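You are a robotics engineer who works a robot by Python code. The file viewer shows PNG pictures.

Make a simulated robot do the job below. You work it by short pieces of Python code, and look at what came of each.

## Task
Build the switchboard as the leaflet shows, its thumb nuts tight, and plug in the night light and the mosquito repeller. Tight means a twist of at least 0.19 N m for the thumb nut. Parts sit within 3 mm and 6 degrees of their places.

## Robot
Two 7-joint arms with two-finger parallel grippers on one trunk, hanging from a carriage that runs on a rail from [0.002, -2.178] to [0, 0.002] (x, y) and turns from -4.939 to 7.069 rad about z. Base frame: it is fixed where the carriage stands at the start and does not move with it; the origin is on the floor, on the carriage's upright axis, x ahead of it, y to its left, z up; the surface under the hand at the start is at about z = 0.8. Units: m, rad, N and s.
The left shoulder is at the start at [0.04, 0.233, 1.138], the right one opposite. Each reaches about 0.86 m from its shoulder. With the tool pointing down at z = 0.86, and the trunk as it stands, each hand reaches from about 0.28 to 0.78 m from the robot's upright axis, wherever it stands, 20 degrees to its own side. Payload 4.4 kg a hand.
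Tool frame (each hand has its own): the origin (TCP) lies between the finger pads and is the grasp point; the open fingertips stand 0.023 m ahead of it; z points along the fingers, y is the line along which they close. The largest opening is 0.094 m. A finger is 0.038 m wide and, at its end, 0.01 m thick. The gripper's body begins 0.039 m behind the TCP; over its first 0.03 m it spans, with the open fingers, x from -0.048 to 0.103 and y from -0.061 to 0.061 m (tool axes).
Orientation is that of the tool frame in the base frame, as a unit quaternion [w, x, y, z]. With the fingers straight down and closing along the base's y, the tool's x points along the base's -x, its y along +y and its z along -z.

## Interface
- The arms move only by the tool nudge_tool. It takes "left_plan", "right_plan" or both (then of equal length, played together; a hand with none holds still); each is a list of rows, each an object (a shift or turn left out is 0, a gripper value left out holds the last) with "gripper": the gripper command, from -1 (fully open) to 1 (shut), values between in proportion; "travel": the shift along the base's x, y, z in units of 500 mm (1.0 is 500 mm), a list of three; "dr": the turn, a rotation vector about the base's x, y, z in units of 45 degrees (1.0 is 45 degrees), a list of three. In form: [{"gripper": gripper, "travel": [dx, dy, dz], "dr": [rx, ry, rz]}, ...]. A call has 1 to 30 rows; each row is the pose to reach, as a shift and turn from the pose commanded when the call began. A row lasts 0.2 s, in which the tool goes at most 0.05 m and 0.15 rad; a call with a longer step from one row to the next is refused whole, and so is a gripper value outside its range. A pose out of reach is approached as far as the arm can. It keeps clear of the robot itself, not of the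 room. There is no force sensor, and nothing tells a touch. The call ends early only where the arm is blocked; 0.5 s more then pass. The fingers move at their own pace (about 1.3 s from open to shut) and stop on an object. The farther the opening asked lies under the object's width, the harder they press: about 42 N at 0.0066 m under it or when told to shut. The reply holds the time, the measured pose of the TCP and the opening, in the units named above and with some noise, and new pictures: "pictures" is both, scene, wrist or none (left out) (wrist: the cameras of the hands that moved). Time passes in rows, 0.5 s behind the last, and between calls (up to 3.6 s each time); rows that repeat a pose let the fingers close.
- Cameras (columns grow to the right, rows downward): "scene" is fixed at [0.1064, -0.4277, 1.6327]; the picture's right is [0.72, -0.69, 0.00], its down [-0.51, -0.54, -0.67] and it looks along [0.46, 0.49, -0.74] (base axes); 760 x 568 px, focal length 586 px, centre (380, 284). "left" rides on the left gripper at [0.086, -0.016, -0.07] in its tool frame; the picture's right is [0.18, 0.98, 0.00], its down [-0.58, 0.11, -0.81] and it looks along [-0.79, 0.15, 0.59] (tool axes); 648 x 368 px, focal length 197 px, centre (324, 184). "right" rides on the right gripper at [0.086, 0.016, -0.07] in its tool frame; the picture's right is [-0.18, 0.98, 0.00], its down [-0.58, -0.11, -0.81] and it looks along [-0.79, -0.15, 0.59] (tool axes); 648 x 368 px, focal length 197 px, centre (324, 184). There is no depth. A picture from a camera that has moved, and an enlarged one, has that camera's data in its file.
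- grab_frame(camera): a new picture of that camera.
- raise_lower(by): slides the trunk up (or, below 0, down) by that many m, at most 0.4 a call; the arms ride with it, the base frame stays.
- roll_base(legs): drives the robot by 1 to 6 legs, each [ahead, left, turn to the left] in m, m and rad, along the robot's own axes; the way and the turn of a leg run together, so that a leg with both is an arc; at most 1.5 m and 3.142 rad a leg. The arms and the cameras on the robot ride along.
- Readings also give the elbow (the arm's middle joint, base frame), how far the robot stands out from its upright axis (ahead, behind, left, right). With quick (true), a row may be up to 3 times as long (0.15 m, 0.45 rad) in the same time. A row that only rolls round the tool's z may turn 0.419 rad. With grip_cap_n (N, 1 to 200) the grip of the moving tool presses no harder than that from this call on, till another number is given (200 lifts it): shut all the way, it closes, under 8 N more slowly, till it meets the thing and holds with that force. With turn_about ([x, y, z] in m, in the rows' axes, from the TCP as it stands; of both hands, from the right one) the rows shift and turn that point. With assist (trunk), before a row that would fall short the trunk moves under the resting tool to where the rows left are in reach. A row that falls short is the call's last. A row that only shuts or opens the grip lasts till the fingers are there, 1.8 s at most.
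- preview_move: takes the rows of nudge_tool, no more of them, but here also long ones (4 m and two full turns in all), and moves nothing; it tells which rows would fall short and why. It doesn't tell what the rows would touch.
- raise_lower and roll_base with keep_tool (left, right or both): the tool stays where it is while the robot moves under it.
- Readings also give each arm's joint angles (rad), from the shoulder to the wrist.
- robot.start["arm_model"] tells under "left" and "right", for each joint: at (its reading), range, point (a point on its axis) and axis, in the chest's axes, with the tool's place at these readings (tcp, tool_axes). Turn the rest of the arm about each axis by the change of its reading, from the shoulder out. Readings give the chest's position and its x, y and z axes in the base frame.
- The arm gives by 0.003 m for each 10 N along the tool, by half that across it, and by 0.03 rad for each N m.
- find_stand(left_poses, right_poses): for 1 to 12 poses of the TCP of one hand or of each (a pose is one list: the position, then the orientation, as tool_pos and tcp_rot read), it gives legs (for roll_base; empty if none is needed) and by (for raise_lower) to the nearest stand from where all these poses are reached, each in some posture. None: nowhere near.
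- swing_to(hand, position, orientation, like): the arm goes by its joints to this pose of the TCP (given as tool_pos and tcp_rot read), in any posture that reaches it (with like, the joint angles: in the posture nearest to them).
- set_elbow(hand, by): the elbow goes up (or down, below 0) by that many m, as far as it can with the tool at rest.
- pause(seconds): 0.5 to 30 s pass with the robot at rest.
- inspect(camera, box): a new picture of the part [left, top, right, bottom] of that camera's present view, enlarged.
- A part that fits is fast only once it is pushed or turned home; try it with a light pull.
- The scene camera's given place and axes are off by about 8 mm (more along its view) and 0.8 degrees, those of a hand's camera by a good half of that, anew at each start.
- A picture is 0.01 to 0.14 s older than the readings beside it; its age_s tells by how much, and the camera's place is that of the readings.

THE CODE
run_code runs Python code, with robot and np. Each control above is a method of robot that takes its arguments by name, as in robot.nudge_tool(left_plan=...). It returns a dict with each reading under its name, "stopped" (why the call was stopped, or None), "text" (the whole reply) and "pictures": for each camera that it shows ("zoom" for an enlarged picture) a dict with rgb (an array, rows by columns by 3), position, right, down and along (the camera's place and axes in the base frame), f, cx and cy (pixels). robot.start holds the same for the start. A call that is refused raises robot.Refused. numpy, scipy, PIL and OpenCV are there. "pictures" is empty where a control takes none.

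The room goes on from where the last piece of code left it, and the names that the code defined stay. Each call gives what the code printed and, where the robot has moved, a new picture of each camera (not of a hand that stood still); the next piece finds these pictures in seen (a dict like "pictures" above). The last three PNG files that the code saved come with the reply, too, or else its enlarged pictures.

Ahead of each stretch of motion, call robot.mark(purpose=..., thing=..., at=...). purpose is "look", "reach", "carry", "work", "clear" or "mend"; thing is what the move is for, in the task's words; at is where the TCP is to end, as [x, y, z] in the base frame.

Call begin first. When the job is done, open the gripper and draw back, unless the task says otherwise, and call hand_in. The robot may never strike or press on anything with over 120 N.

Request:
begin()

```text
The code runs in /workdir/runs/start0.
clock: 0.0
left_tool_pos: [0.4462, 0.1688, 1.1298]
left_tcp_rot: [0.001, 0.0, 1.0, 0.001]
left_width: 0.0939
left_joint angles: [1.559, 0.677, -1.086, 1.977, 1.763, -2.011, 1.342]
left_elbow: [0.3474, 0.4476, 1.1459]
right_tool_pos: [0.5567, -0.2762, 1.1535]
right_tcp_rot: [0.0, 0.001, 1.0, 0.0]
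right_width: 0.0939
right_joint angles: [1.662, 0.747, -1.194, 1.536, 1.628, -2.011, 0.815]
right_elbow: [0.335, -0.467, 1.1747]
trunk travel left (down, up): [-0.275, 0.495]
robot x, y, heading: [0.0017, -0.0006, 0.004]
stands out: [0.612, 0.094, 0.525, 0.548]
chest position: [0.0004, -0.0016, 1.1376]
chest axes: [[1.0, 0.0, 0.0], [0.0, 1.0, 0.0], [0.0, 0.0, 1.0]]
at 0 s; pictures: scene, right, left
```

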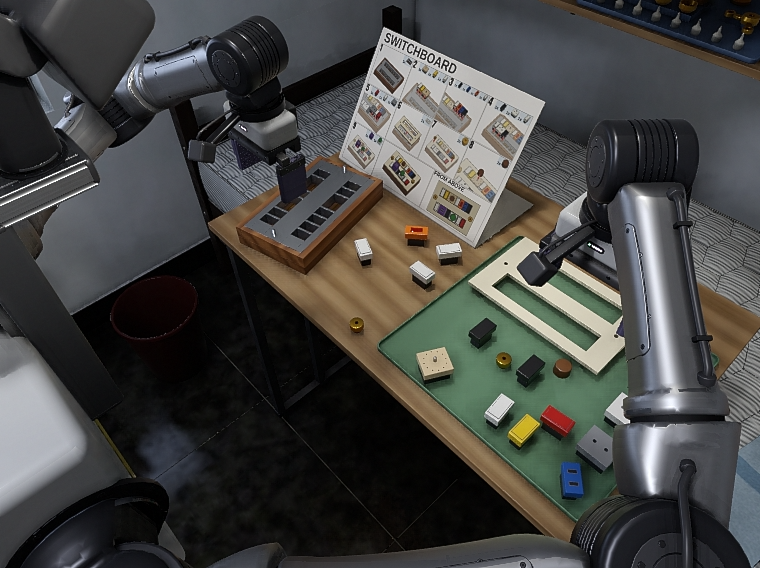

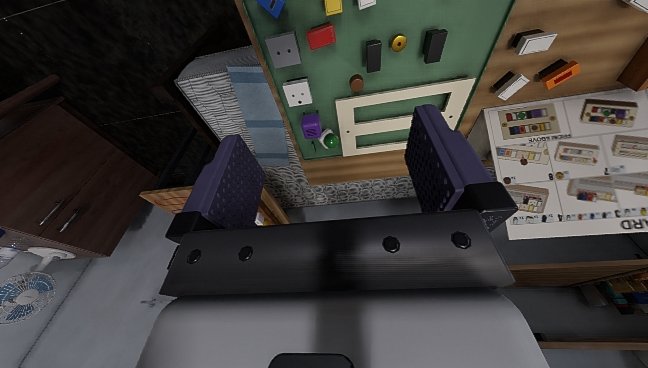

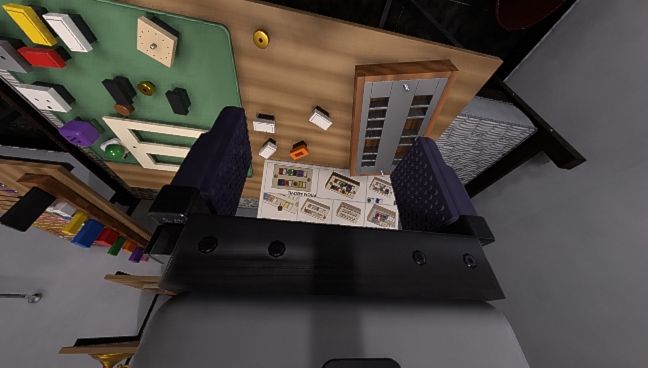

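```python
import json
print({k:v for k,v in robot.start.items() if k not in('pictures','text')})
from PIL import Image
def zoom(cam,box,name=None):
    r=robot.inspect(camera=cam,box=box)
    p=r['pictures']['zoom']
    if name: Image.fromarray(p['rgb']).save(name)
    return p
p=zoom('scene',[335,20,555,250],'a.png')
print(p['rgb'].shape,{k:v for k,v in p.items() if k!='rgb'})
p=zoom('scene',[355,40,455,140],'b.png')
p=zoom('scene',[430,60,545,175],'c.png')
```

```text
{'stopped': None, 'clock': 0.0, 'left_tool_pos': [0.4462, 0.1688, 1.1298], 'left_tcp_rot': [0.001, 0.0, 1.0, 0.001], 'left_width': 0.0939, 'left_joint angles': [1.559, 0.677, -1.086, 1.977, 1.763, -2.011, 1.342], 'left_elbow': [0.3474, 0.4476, 1.1459], 'right_tool_pos': [0.5567, -0.2762, 1.1535], 'right_tcp_rot': [0.0, 0.001, 1.0, 0.0], 'right_width': 0.0939, 'right_joint angles': [1.662, 0.747, -1.194, 1.536, 1.628, -2.011, 0.815], 'right_elbow': [0.335, -0.467, 1.1747], 'trunk travel left (down, up)': [-0.275, 0.495], 'robot x, y, heading': [0.0017, -0.0006, 0.004], 'stands out': [0.612, 0.094, 0.525, 0.548], 'chest position': [0.0004, -0.0016, 1.1376], 'chest axes': [[1.0, 0.0, 0.0], [0.0, 1.0, 0.0], [0.0, 0.0, 1.0]], 'arm_model': {'left': {'at': [1.55858, 0.67666, -1.08629, 1.97816, 1.76331, -2.0101, 1.34233], 'range': [[-1.15192, 2.96706], [-0.40143, 2.56563], [-2.56563, 2.56563], [0.03491, 2.51327], [-2.86234, 2.86234], [-2.00713, 2.00713], [-3.00197, 3.00197]], 'point': [[0.04, 0.1614, 0.0], [0.04, 0.2344, 0.0], [0.1276, 0.3047, -0.0011], [0.3495, 0.4473, 0.0108], [0.4001, 0.3649, 0.0605], [0.4455, 0.1698, 0.1546], [0.4455, 0.1698, 0.0996]], 'axis': [[0.0, -1.0, 0.0], [0.0122, 0.0, 0.9999], [-0.7796, -0.6262, 0.0095], [0.2808, -0.3631, -0.8884], [-0.2051, 0.8816, -0.4251], [-0.974, -0.2266, 0.0001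], [0.0001, -0.0001, 1.0]], 'slides': [False, False, False, False, False, False, False], 'tcp': [0.4455, 0.1698, -0.0074], 'tool_axes': [[-1.0, -0.0002, 0.0001], [-0.0002, 1.0, 0.0001], [-0.0001, 0.0001, -1.0]]}, 'right': {'at': [1.6612, 0.74613, -1.1945, 1.53676, 1.62769, -2.00975, 0.81524], 'range': [[-1.15192, 2.96706], [-0.40143, 2.56563], [-2.56563, 2.56563], [0.03491, 2.51327], [-2.86234, 2.86234], [-2.00713, 2.00713], [-3.00197, 3.00197]], 'point': [[0.04, -0.1614, 0.0], [0.04, -0.2343, 0.0], [0.1222, -0.3106, 0.0075], [0.3325, -0.4672, 0.0381], [0.4193, -0.4205, 0.084], [0.5566, -0.2745, 0.178], [0.5566, -0.2745, 0.123]], 'axis': [[0.0, -1.0, 0.0], [0.0903, 0.0, -0.9959], [0.7313, -0.6789, 0.0663], [-0.3324, -0.2698, 0.9037], [0.6202, 0.6594, 0.425], [0.7283, -0.6852, 0.0004], [0.0002, -0.0003, -1.0]], 'slides': [False, False, False, False, False, False, False], 'tcp': [0.5566, -0.2746, 0.016], 'tool_axes': [[-1.0, -0.0006, -0.0002], [-0.0006, 1.0, -0.0003], [0.0002, -0.0003, -1.0]]}}}
(568, 760, 3) {'position': array([ 0.1064, -0.4277,  1.6327]), 'right': array([ 0.725 , -0.6888,  0.    ]), 'down': array([-0.5099, -0.5367, -0.6723]), 'along': array([ 0.4631,  0.4874, -0.7403]), 'f': 1446.0, 'cx': 219.5, 'cy': 652.0, 'age_s': 0.084}
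at 0 s; pictures: a.png, b.png, c.png
```

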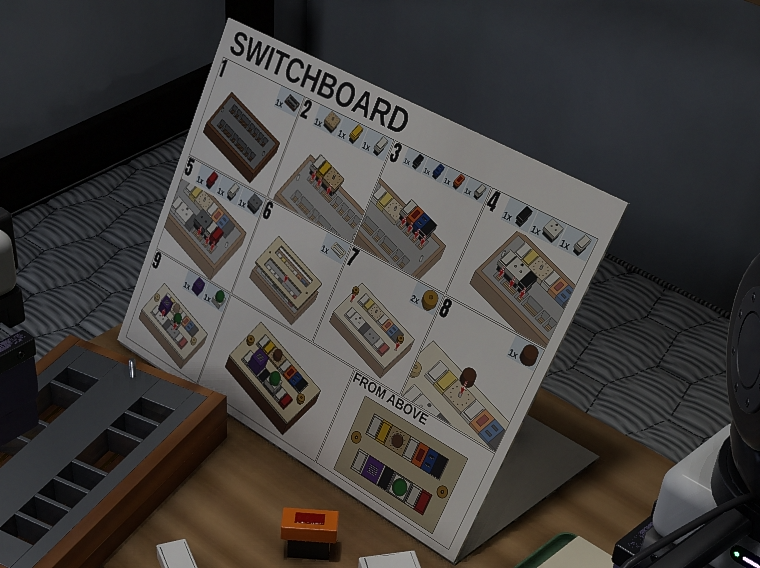

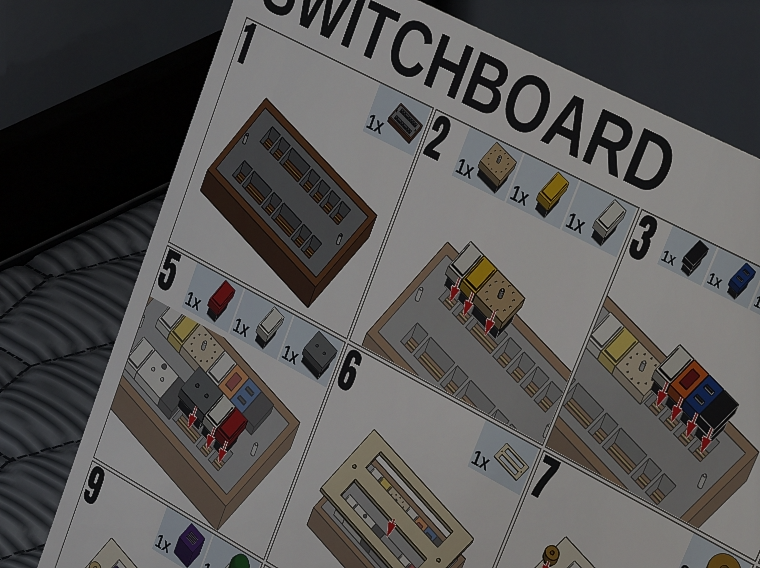

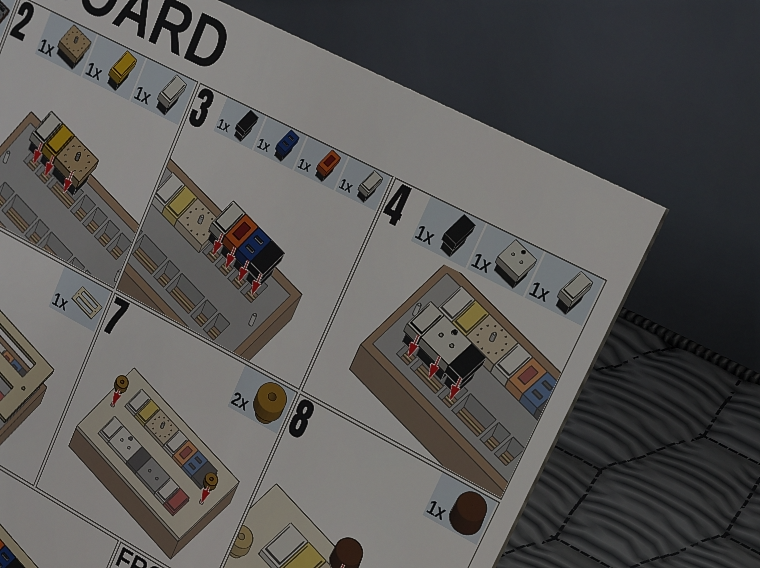

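```python
import cv2
def mosaic(cam,box,S=6,W=None):
    # returns image of box at scale S with virtual camera
    Wc,Hc={'scene':(760,568)}.get(cam,(648,368))
    l,t,r,b=box
    out=np.zeros(((b-t)*S,(r-l)*S,3),np.uint8)
    tw,th=int(Wc/S)-2,int(Hc/S)-2
    f0={'scene':586}.get(cam,197); cx0,cy0=Wc/2,Hc/2
    last=None
    for y in range(t,b,th-4):
        for x in range(l,r,tw-4):
            x0=min(x,Wc-tw);y0=min(y,Hc-th)
            p=zoom(cam,[x0,y0,x0+tw,y0+th]); last=p
            s=p['f']/f0
            # zoom px u -> orig (u-cx)/s+cx0
            a=S/s
            M=np.array([[a,0,(-p['cx']/s+cx0-l)*S],[0,a,(-p['cy']/s+cy0-t)*S]])
            M[:,2]+=0.5*a-0.5
            w=cv2.warpAffine(p['rgb'],M,(out.shape[1],out.shape[0]),flags=cv2.INTER_LINEAR)
            m=cv2.warpAffine(np.ones(p['rgb'].shape[:2],np.uint8)*255,M,(out.shape[1],out.shape[0]))
            m=cv2.erode(m,np.ones((3,3),np.uint8))>250
            out[m]=w[m]
    c=dict(last); c.update(rgb=out,f=f0*S,cx=(cx0-l)*S,cy=(cy0-t)*S)
    return c
M0=mosaic('scene',[200,20,720,530])
print(M0['rgb'].shape)
Image.fromarray(M0['rgb']).save('M0.jpg',quality=95)
# leaflet corners in the scene px
src=np.float32([[384.5,27.5],[546,102],[476,247],[339,158]])
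src=(src-[200,20])*6
dst=np.float32([[0,0],[1500,0],[1500,1200],[0,1200]])
H=cv2.getPerspectiveTransform(src.astype(np.float32),dst)
L=cv2.warpPerspective(M0['rgb'],H,(1500,1200),flags=cv2.INTER_CUBIC)
L=np.clip(L*1.7,0,255).astype(np.uint8)
Image.fromarray(L).save('a.png')
```

```text
(3060, 3120, 3)
at 0 s; pictures: a.png
```

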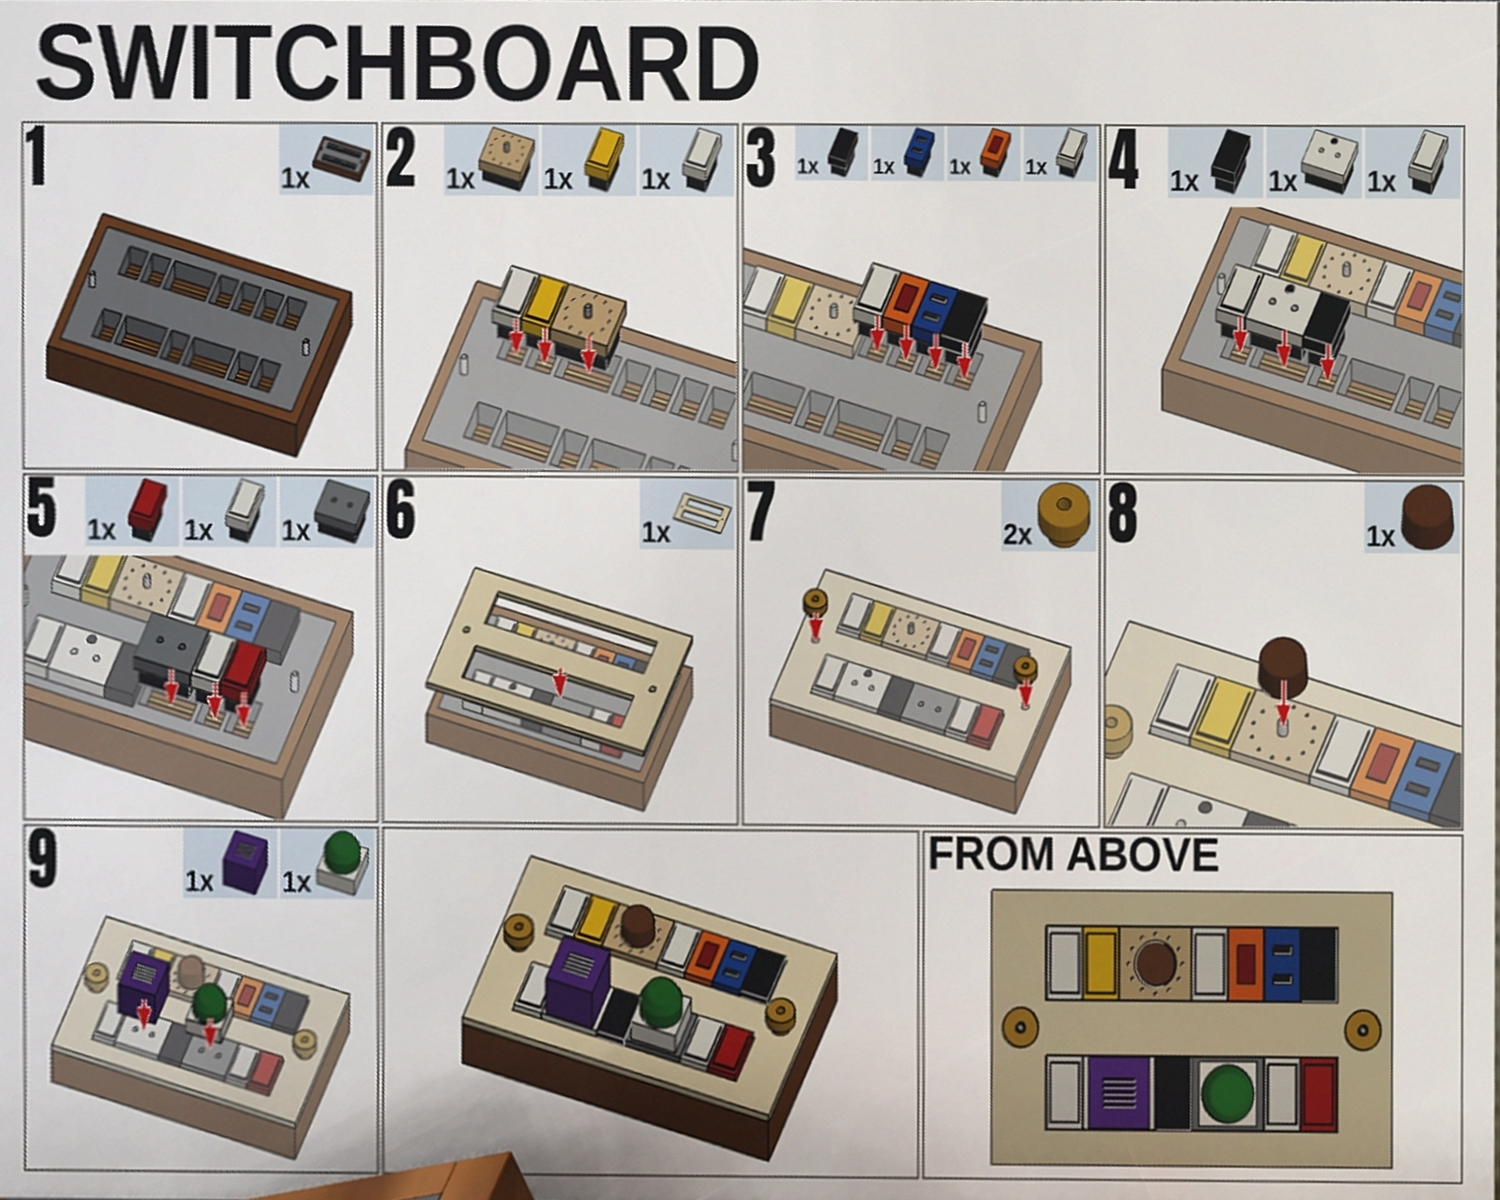

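```python
def crop(c,box,org=(200,20),S=6,g=1.3):
    l,t,r,b=box
    im=c['rgb'][(t-org[1])*S:(b-org[1])*S,(l-org[0])*S:(r-org[0])*S]
    return np.clip(im*g,0,255).astype(np.uint8)
Image.fromarray(crop(M0,[225,140,480,340])).save('a.png')
Image.fromarray(crop(M0,[400,230,660,420])).save('b.png')
Image.fromarray(crop(M0,[460,340,660,510])).save('c.png')
```

```text
at 0 s; pictures: a.png, b.png, c.png
```

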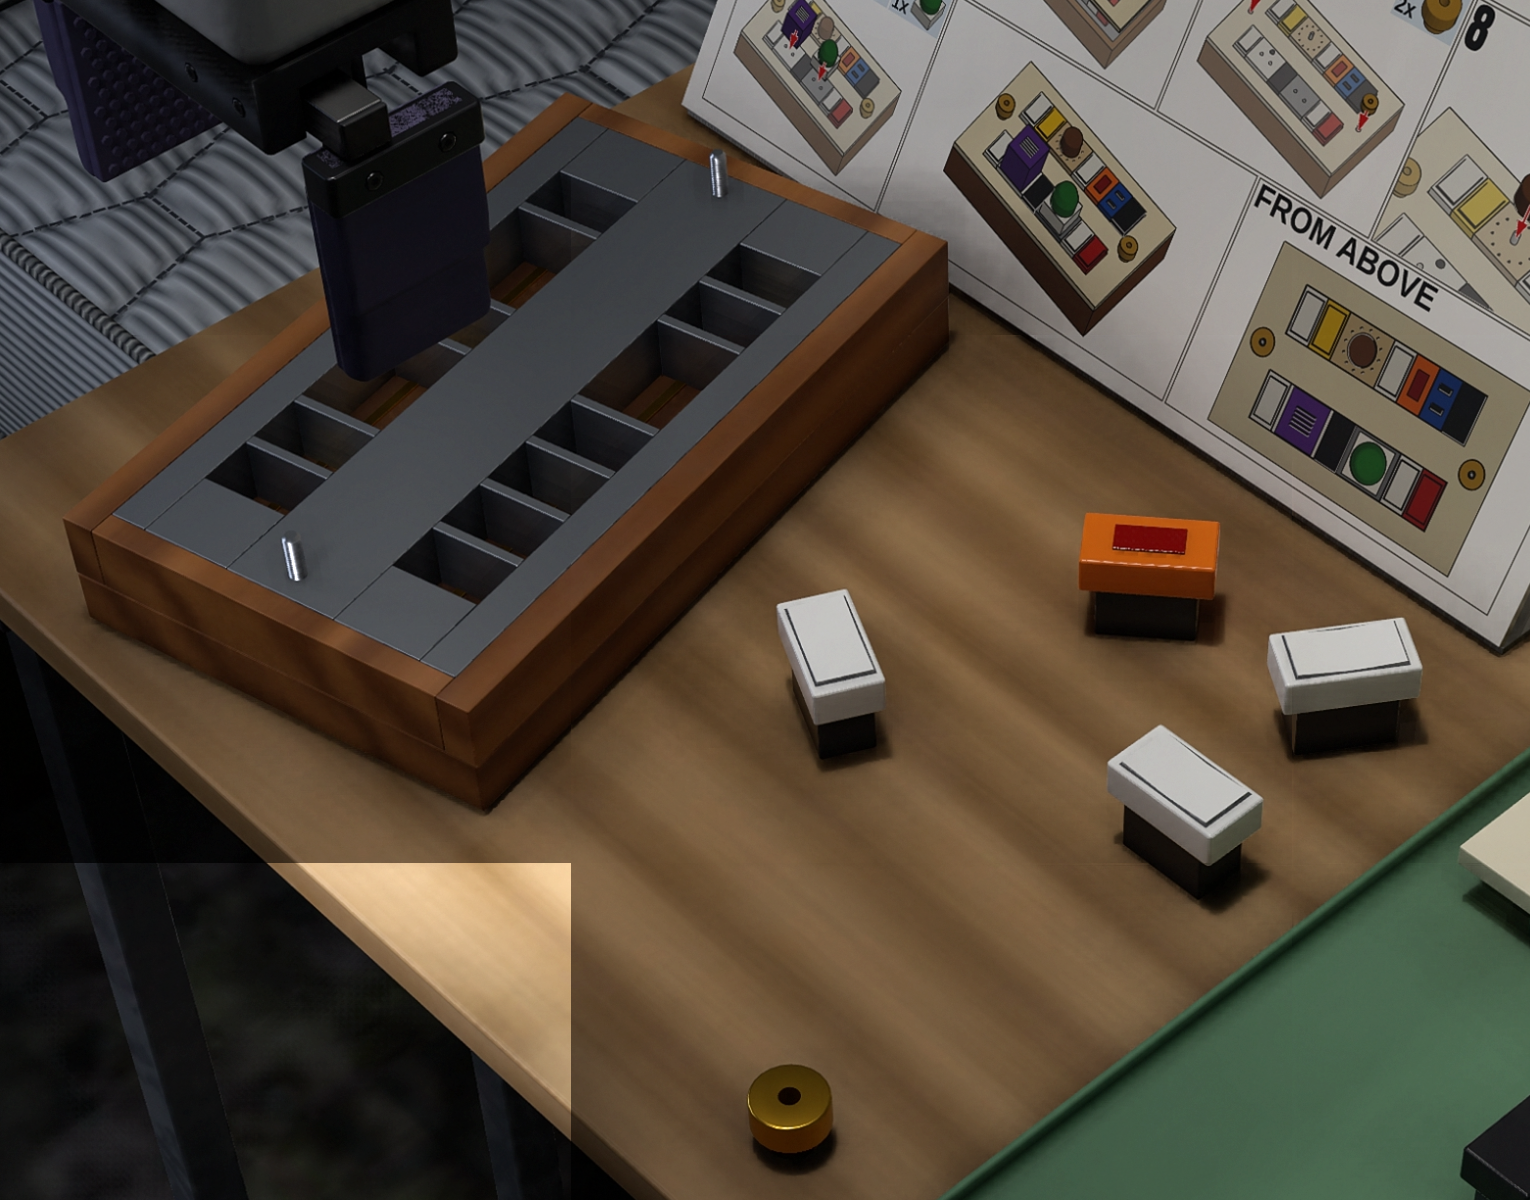

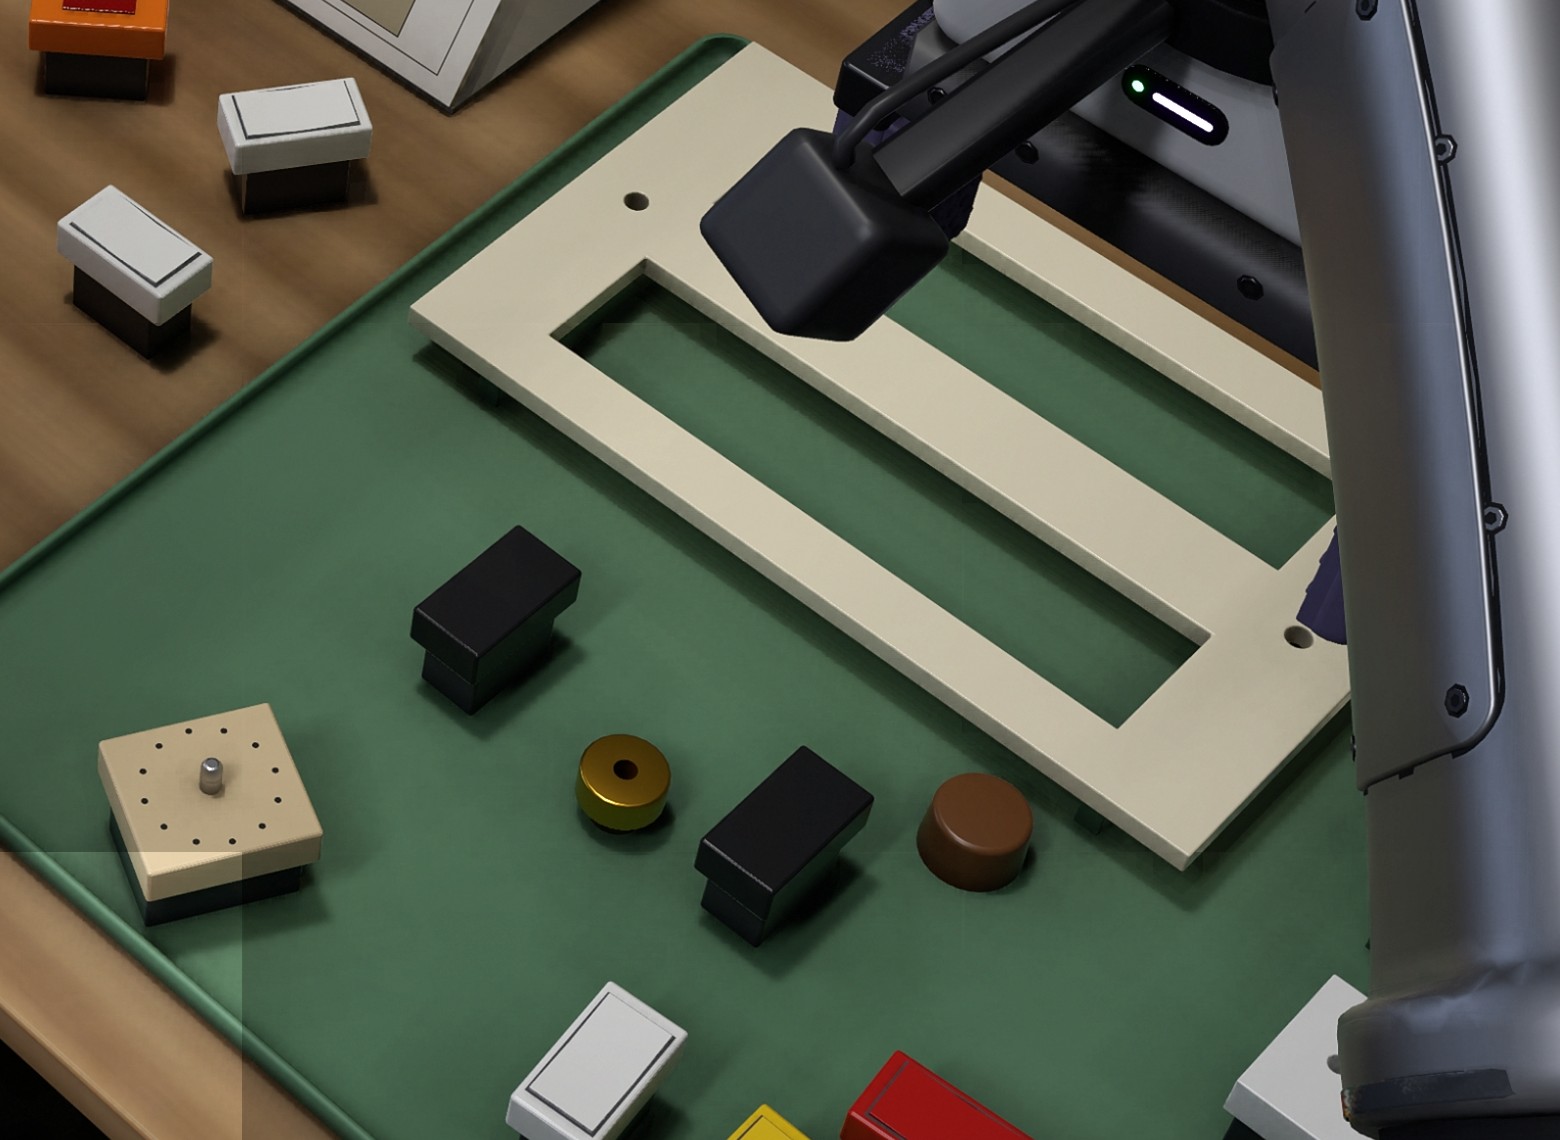

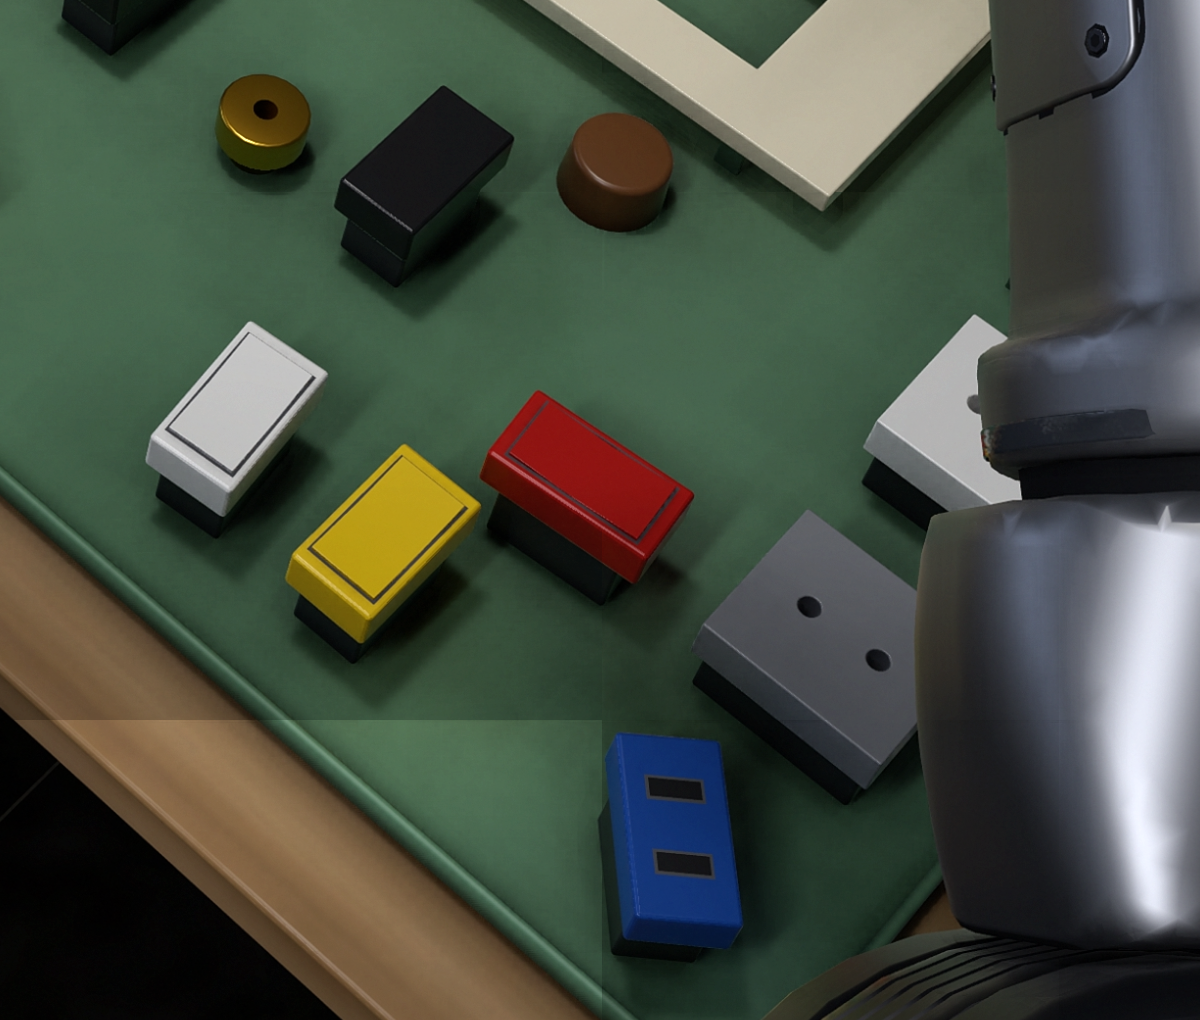

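```python
ML0=mosaic('left',[0,0,510,240])
MR0=mosaic('right',[220,0,648,240])
print(ML0['rgb'].shape,MR0['rgb'].shape)
for c in (ML0,MR0): print({k:v for k,v in c.items() if k!='rgb'})
Image.fromarray(crop(ML0,[0,0,260,200],org=(0,0),g=1.1)).save('a.png')
Image.fromarray(crop(ML0,[240,10,510,220],org=(0,0),g=1.1)).save('b.png')
Image.fromarray(crop(MR0,[240,0,500,190],org=(220,0),g=1.1)).save('c.png')
```

```text
(1440, 3060, 3) (1440, 2568, 3)
{'position': array([0.3586, 0.1533, 1.2018]), 'right': array([-1.850e-01,  9.828e-01,  2.000e-04]), 'down': array([0.581 , 0.1091, 0.8065]), 'along': array([ 0.7926,  0.1493, -0.5912]), 'f': 1182, 'cx': 1944.0, 'cy': 1104.0, 'age_s': 0.078}
{'position': array([ 0.4707, -0.2597,  1.2233]), 'right': array([ 1.835e-01,  9.830e-01, -4.000e-04]), 'down': array([ 0.5811, -0.1081,  0.8066]), 'along': array([ 0.7928, -0.1482, -0.5911]), 'f': 1182, 'cx': 624.0, 'cy': 1104.0, 'age_s': 0.092}
at 0 s; pictures: a.png, b.png, c.png
```

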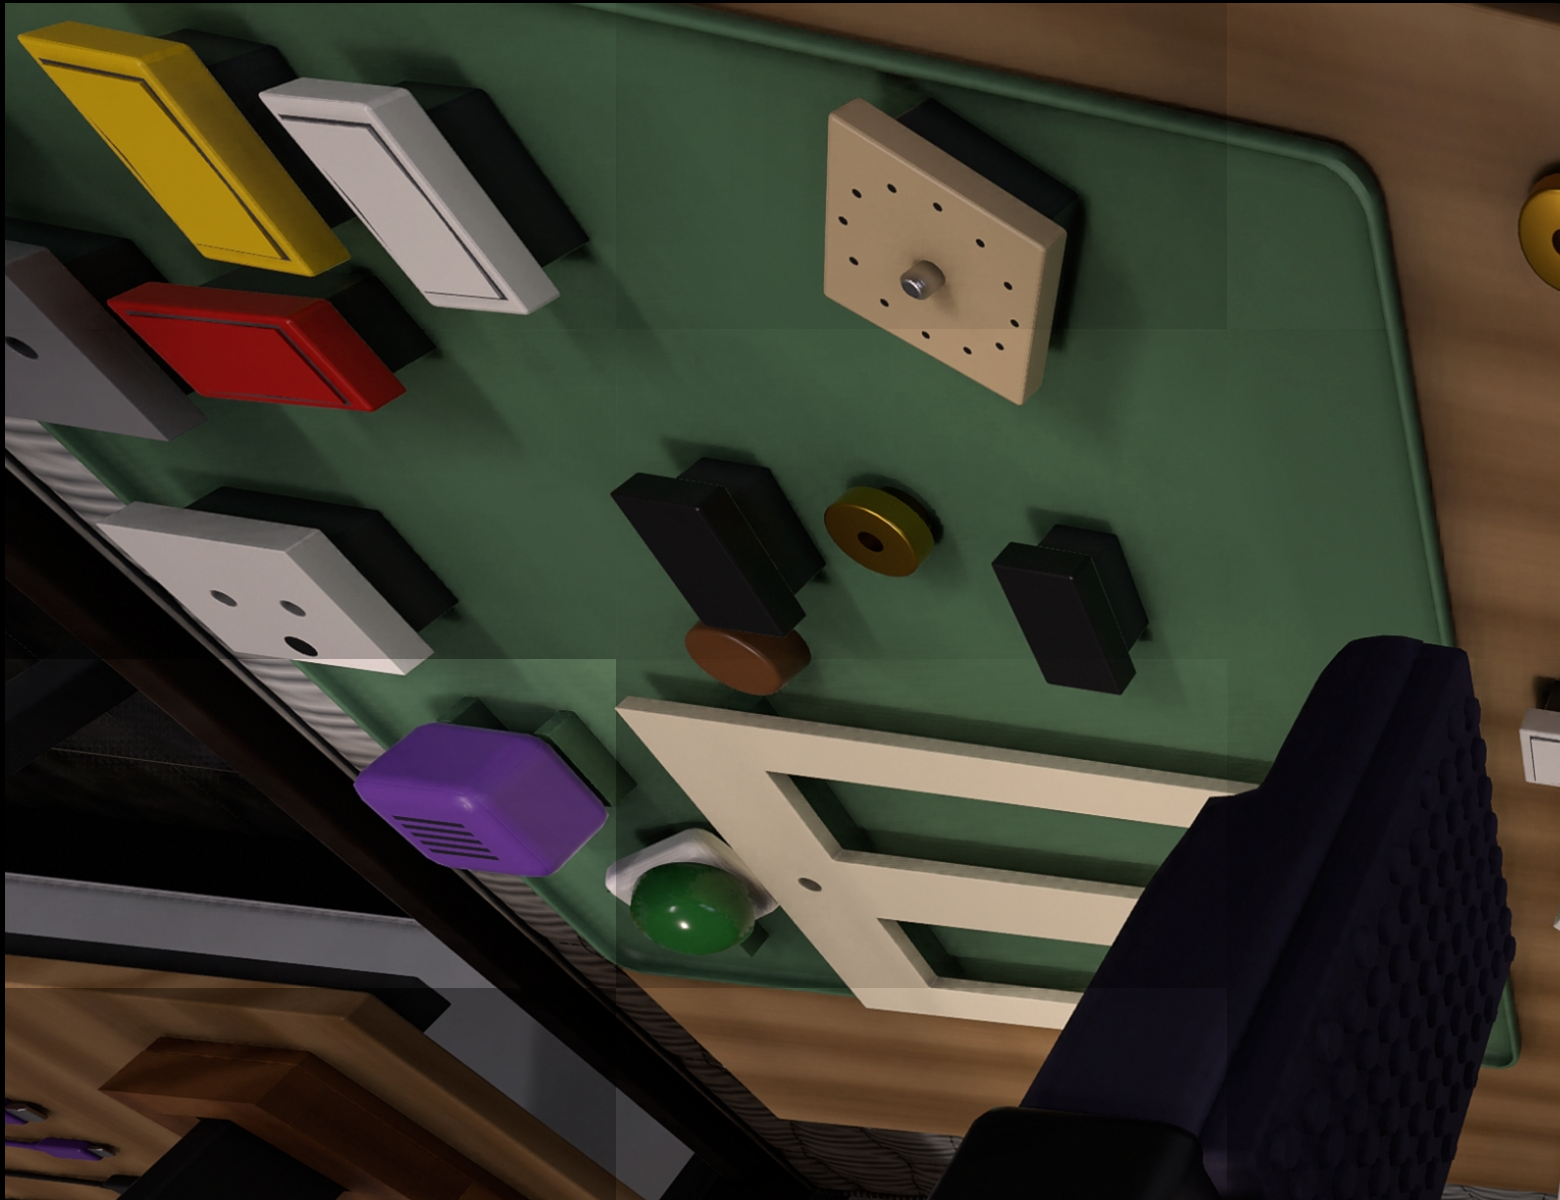

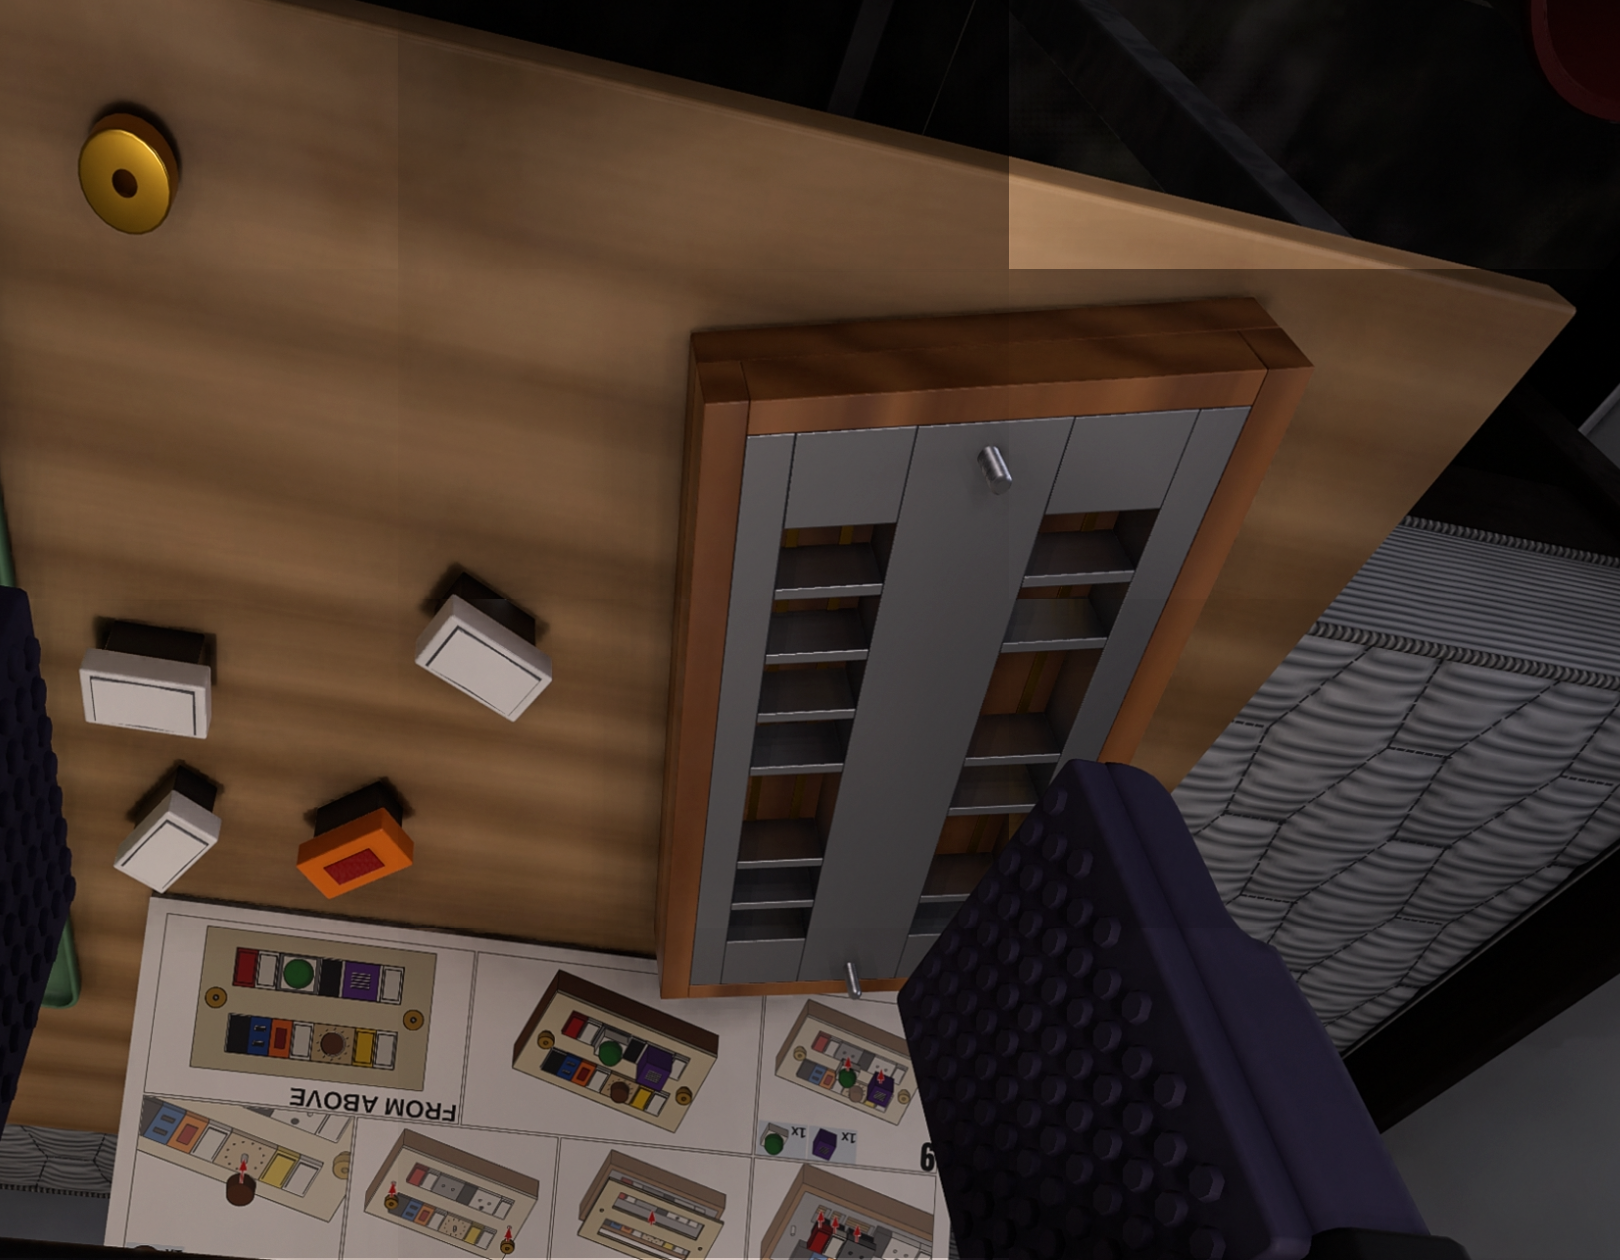

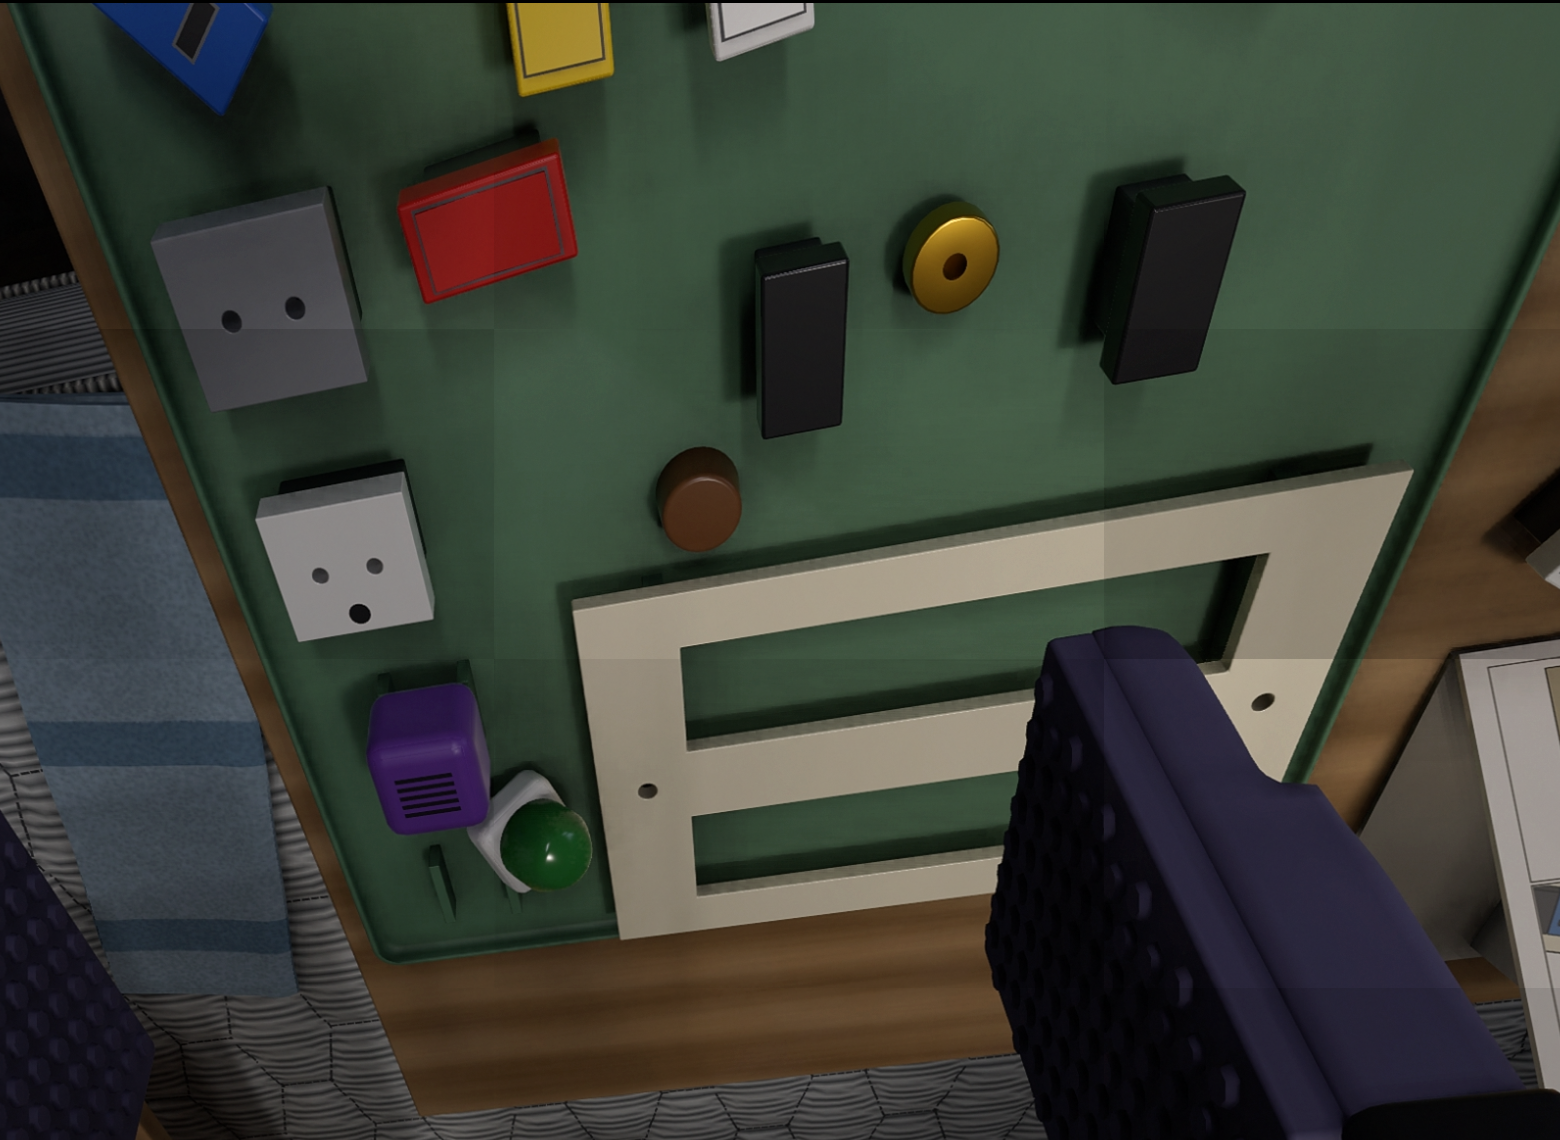

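```python
np.set_printoptions(precision=4,suppress=True,linewidth=160)
r=robot.grab_frame(camera='left'); print({k:v for k,v in r.items() if k!='pictures'})
for i in range(4):
    p=robot.grab_frame(camera='left')['pictures']['left']; print(p['position'],p['right'],p['along'])
for c in('left','right','scene'):
    p=robot.start['pictures'][c]; print(c,{k:v for k,v in p.items() if k!='rgb'})
def big(c,box,org,k=3,g=1.3,S=6):
    im=crop(c,box,org,S=S,g=g); return cv2.resize(im,None,fx=k,fy=k,interpolation=cv2.INTER_CUBIC)
Image.fromarray(big(MR0,[290,100,360,170],(220,0),g=1.6)).save('a.png')
Image.fromarray(big(ML0,[50,105,140,175],(0,0),g=1.6)).save('b.png')
p=zoom('scene',[650,310,760,400],'c.png')
```

```text
{'stopped': None, 'text': 'taken', 'taken': ''}
[0.3586 0.1533 1.2018] [-0.185   0.9828  0.0002] [ 0.7926  0.1493 -0.5912]
[0.3586 0.1533 1.2018] [-0.185   0.9828  0.0002] [ 0.7926  0.1493 -0.5912]
[0.3586 0.1533 1.2018] [-0.185   0.9828  0.0002] [ 0.7926  0.1493 -0.5912]
[0.3586 0.1533 1.2018] [-0.185   0.9828  0.0002] [ 0.7926  0.1493 -0.5912]
left {'position': array([0.3586, 0.1533, 1.2018]), 'right': array([-0.185 ,  0.9828,  0.0002]), 'down': array([0.581 , 0.1091, 0.8065]), 'along': array([ 0.7926,  0.1493, -0.5912]), 'f': 197.3, 'cx': 324.0, 'cy': 184.0, 'age_s': 0.078}
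right {'position': array([ 0.4707, -0.2597,  1.2233]), 'right': array([ 0.1835,  0.983 , -0.0004]), 'down': array([ 0.5811, -0.1081,  0.8066]), 'along': array([ 0.7928, -0.1482, -0.5911]), 'f': 197.3, 'cx': 324.0, 'cy': 184.0, 'age_s': 0.092}
scene {'position': array([ 0.1064, -0.4277,  1.6327]), 'right': array([ 0.725 , -0.6888,  0.    ]), 'down': array([-0.5099, -0.5367, -0.6723]), 'along': array([ 0.4631,  0.4874, -0.7403]), 'f': 585.5, 'cx': 380.0, 'cy': 284.0, 'age_s': 0.084}
at 0 s; pictures: a.png, b.png, c.png
```

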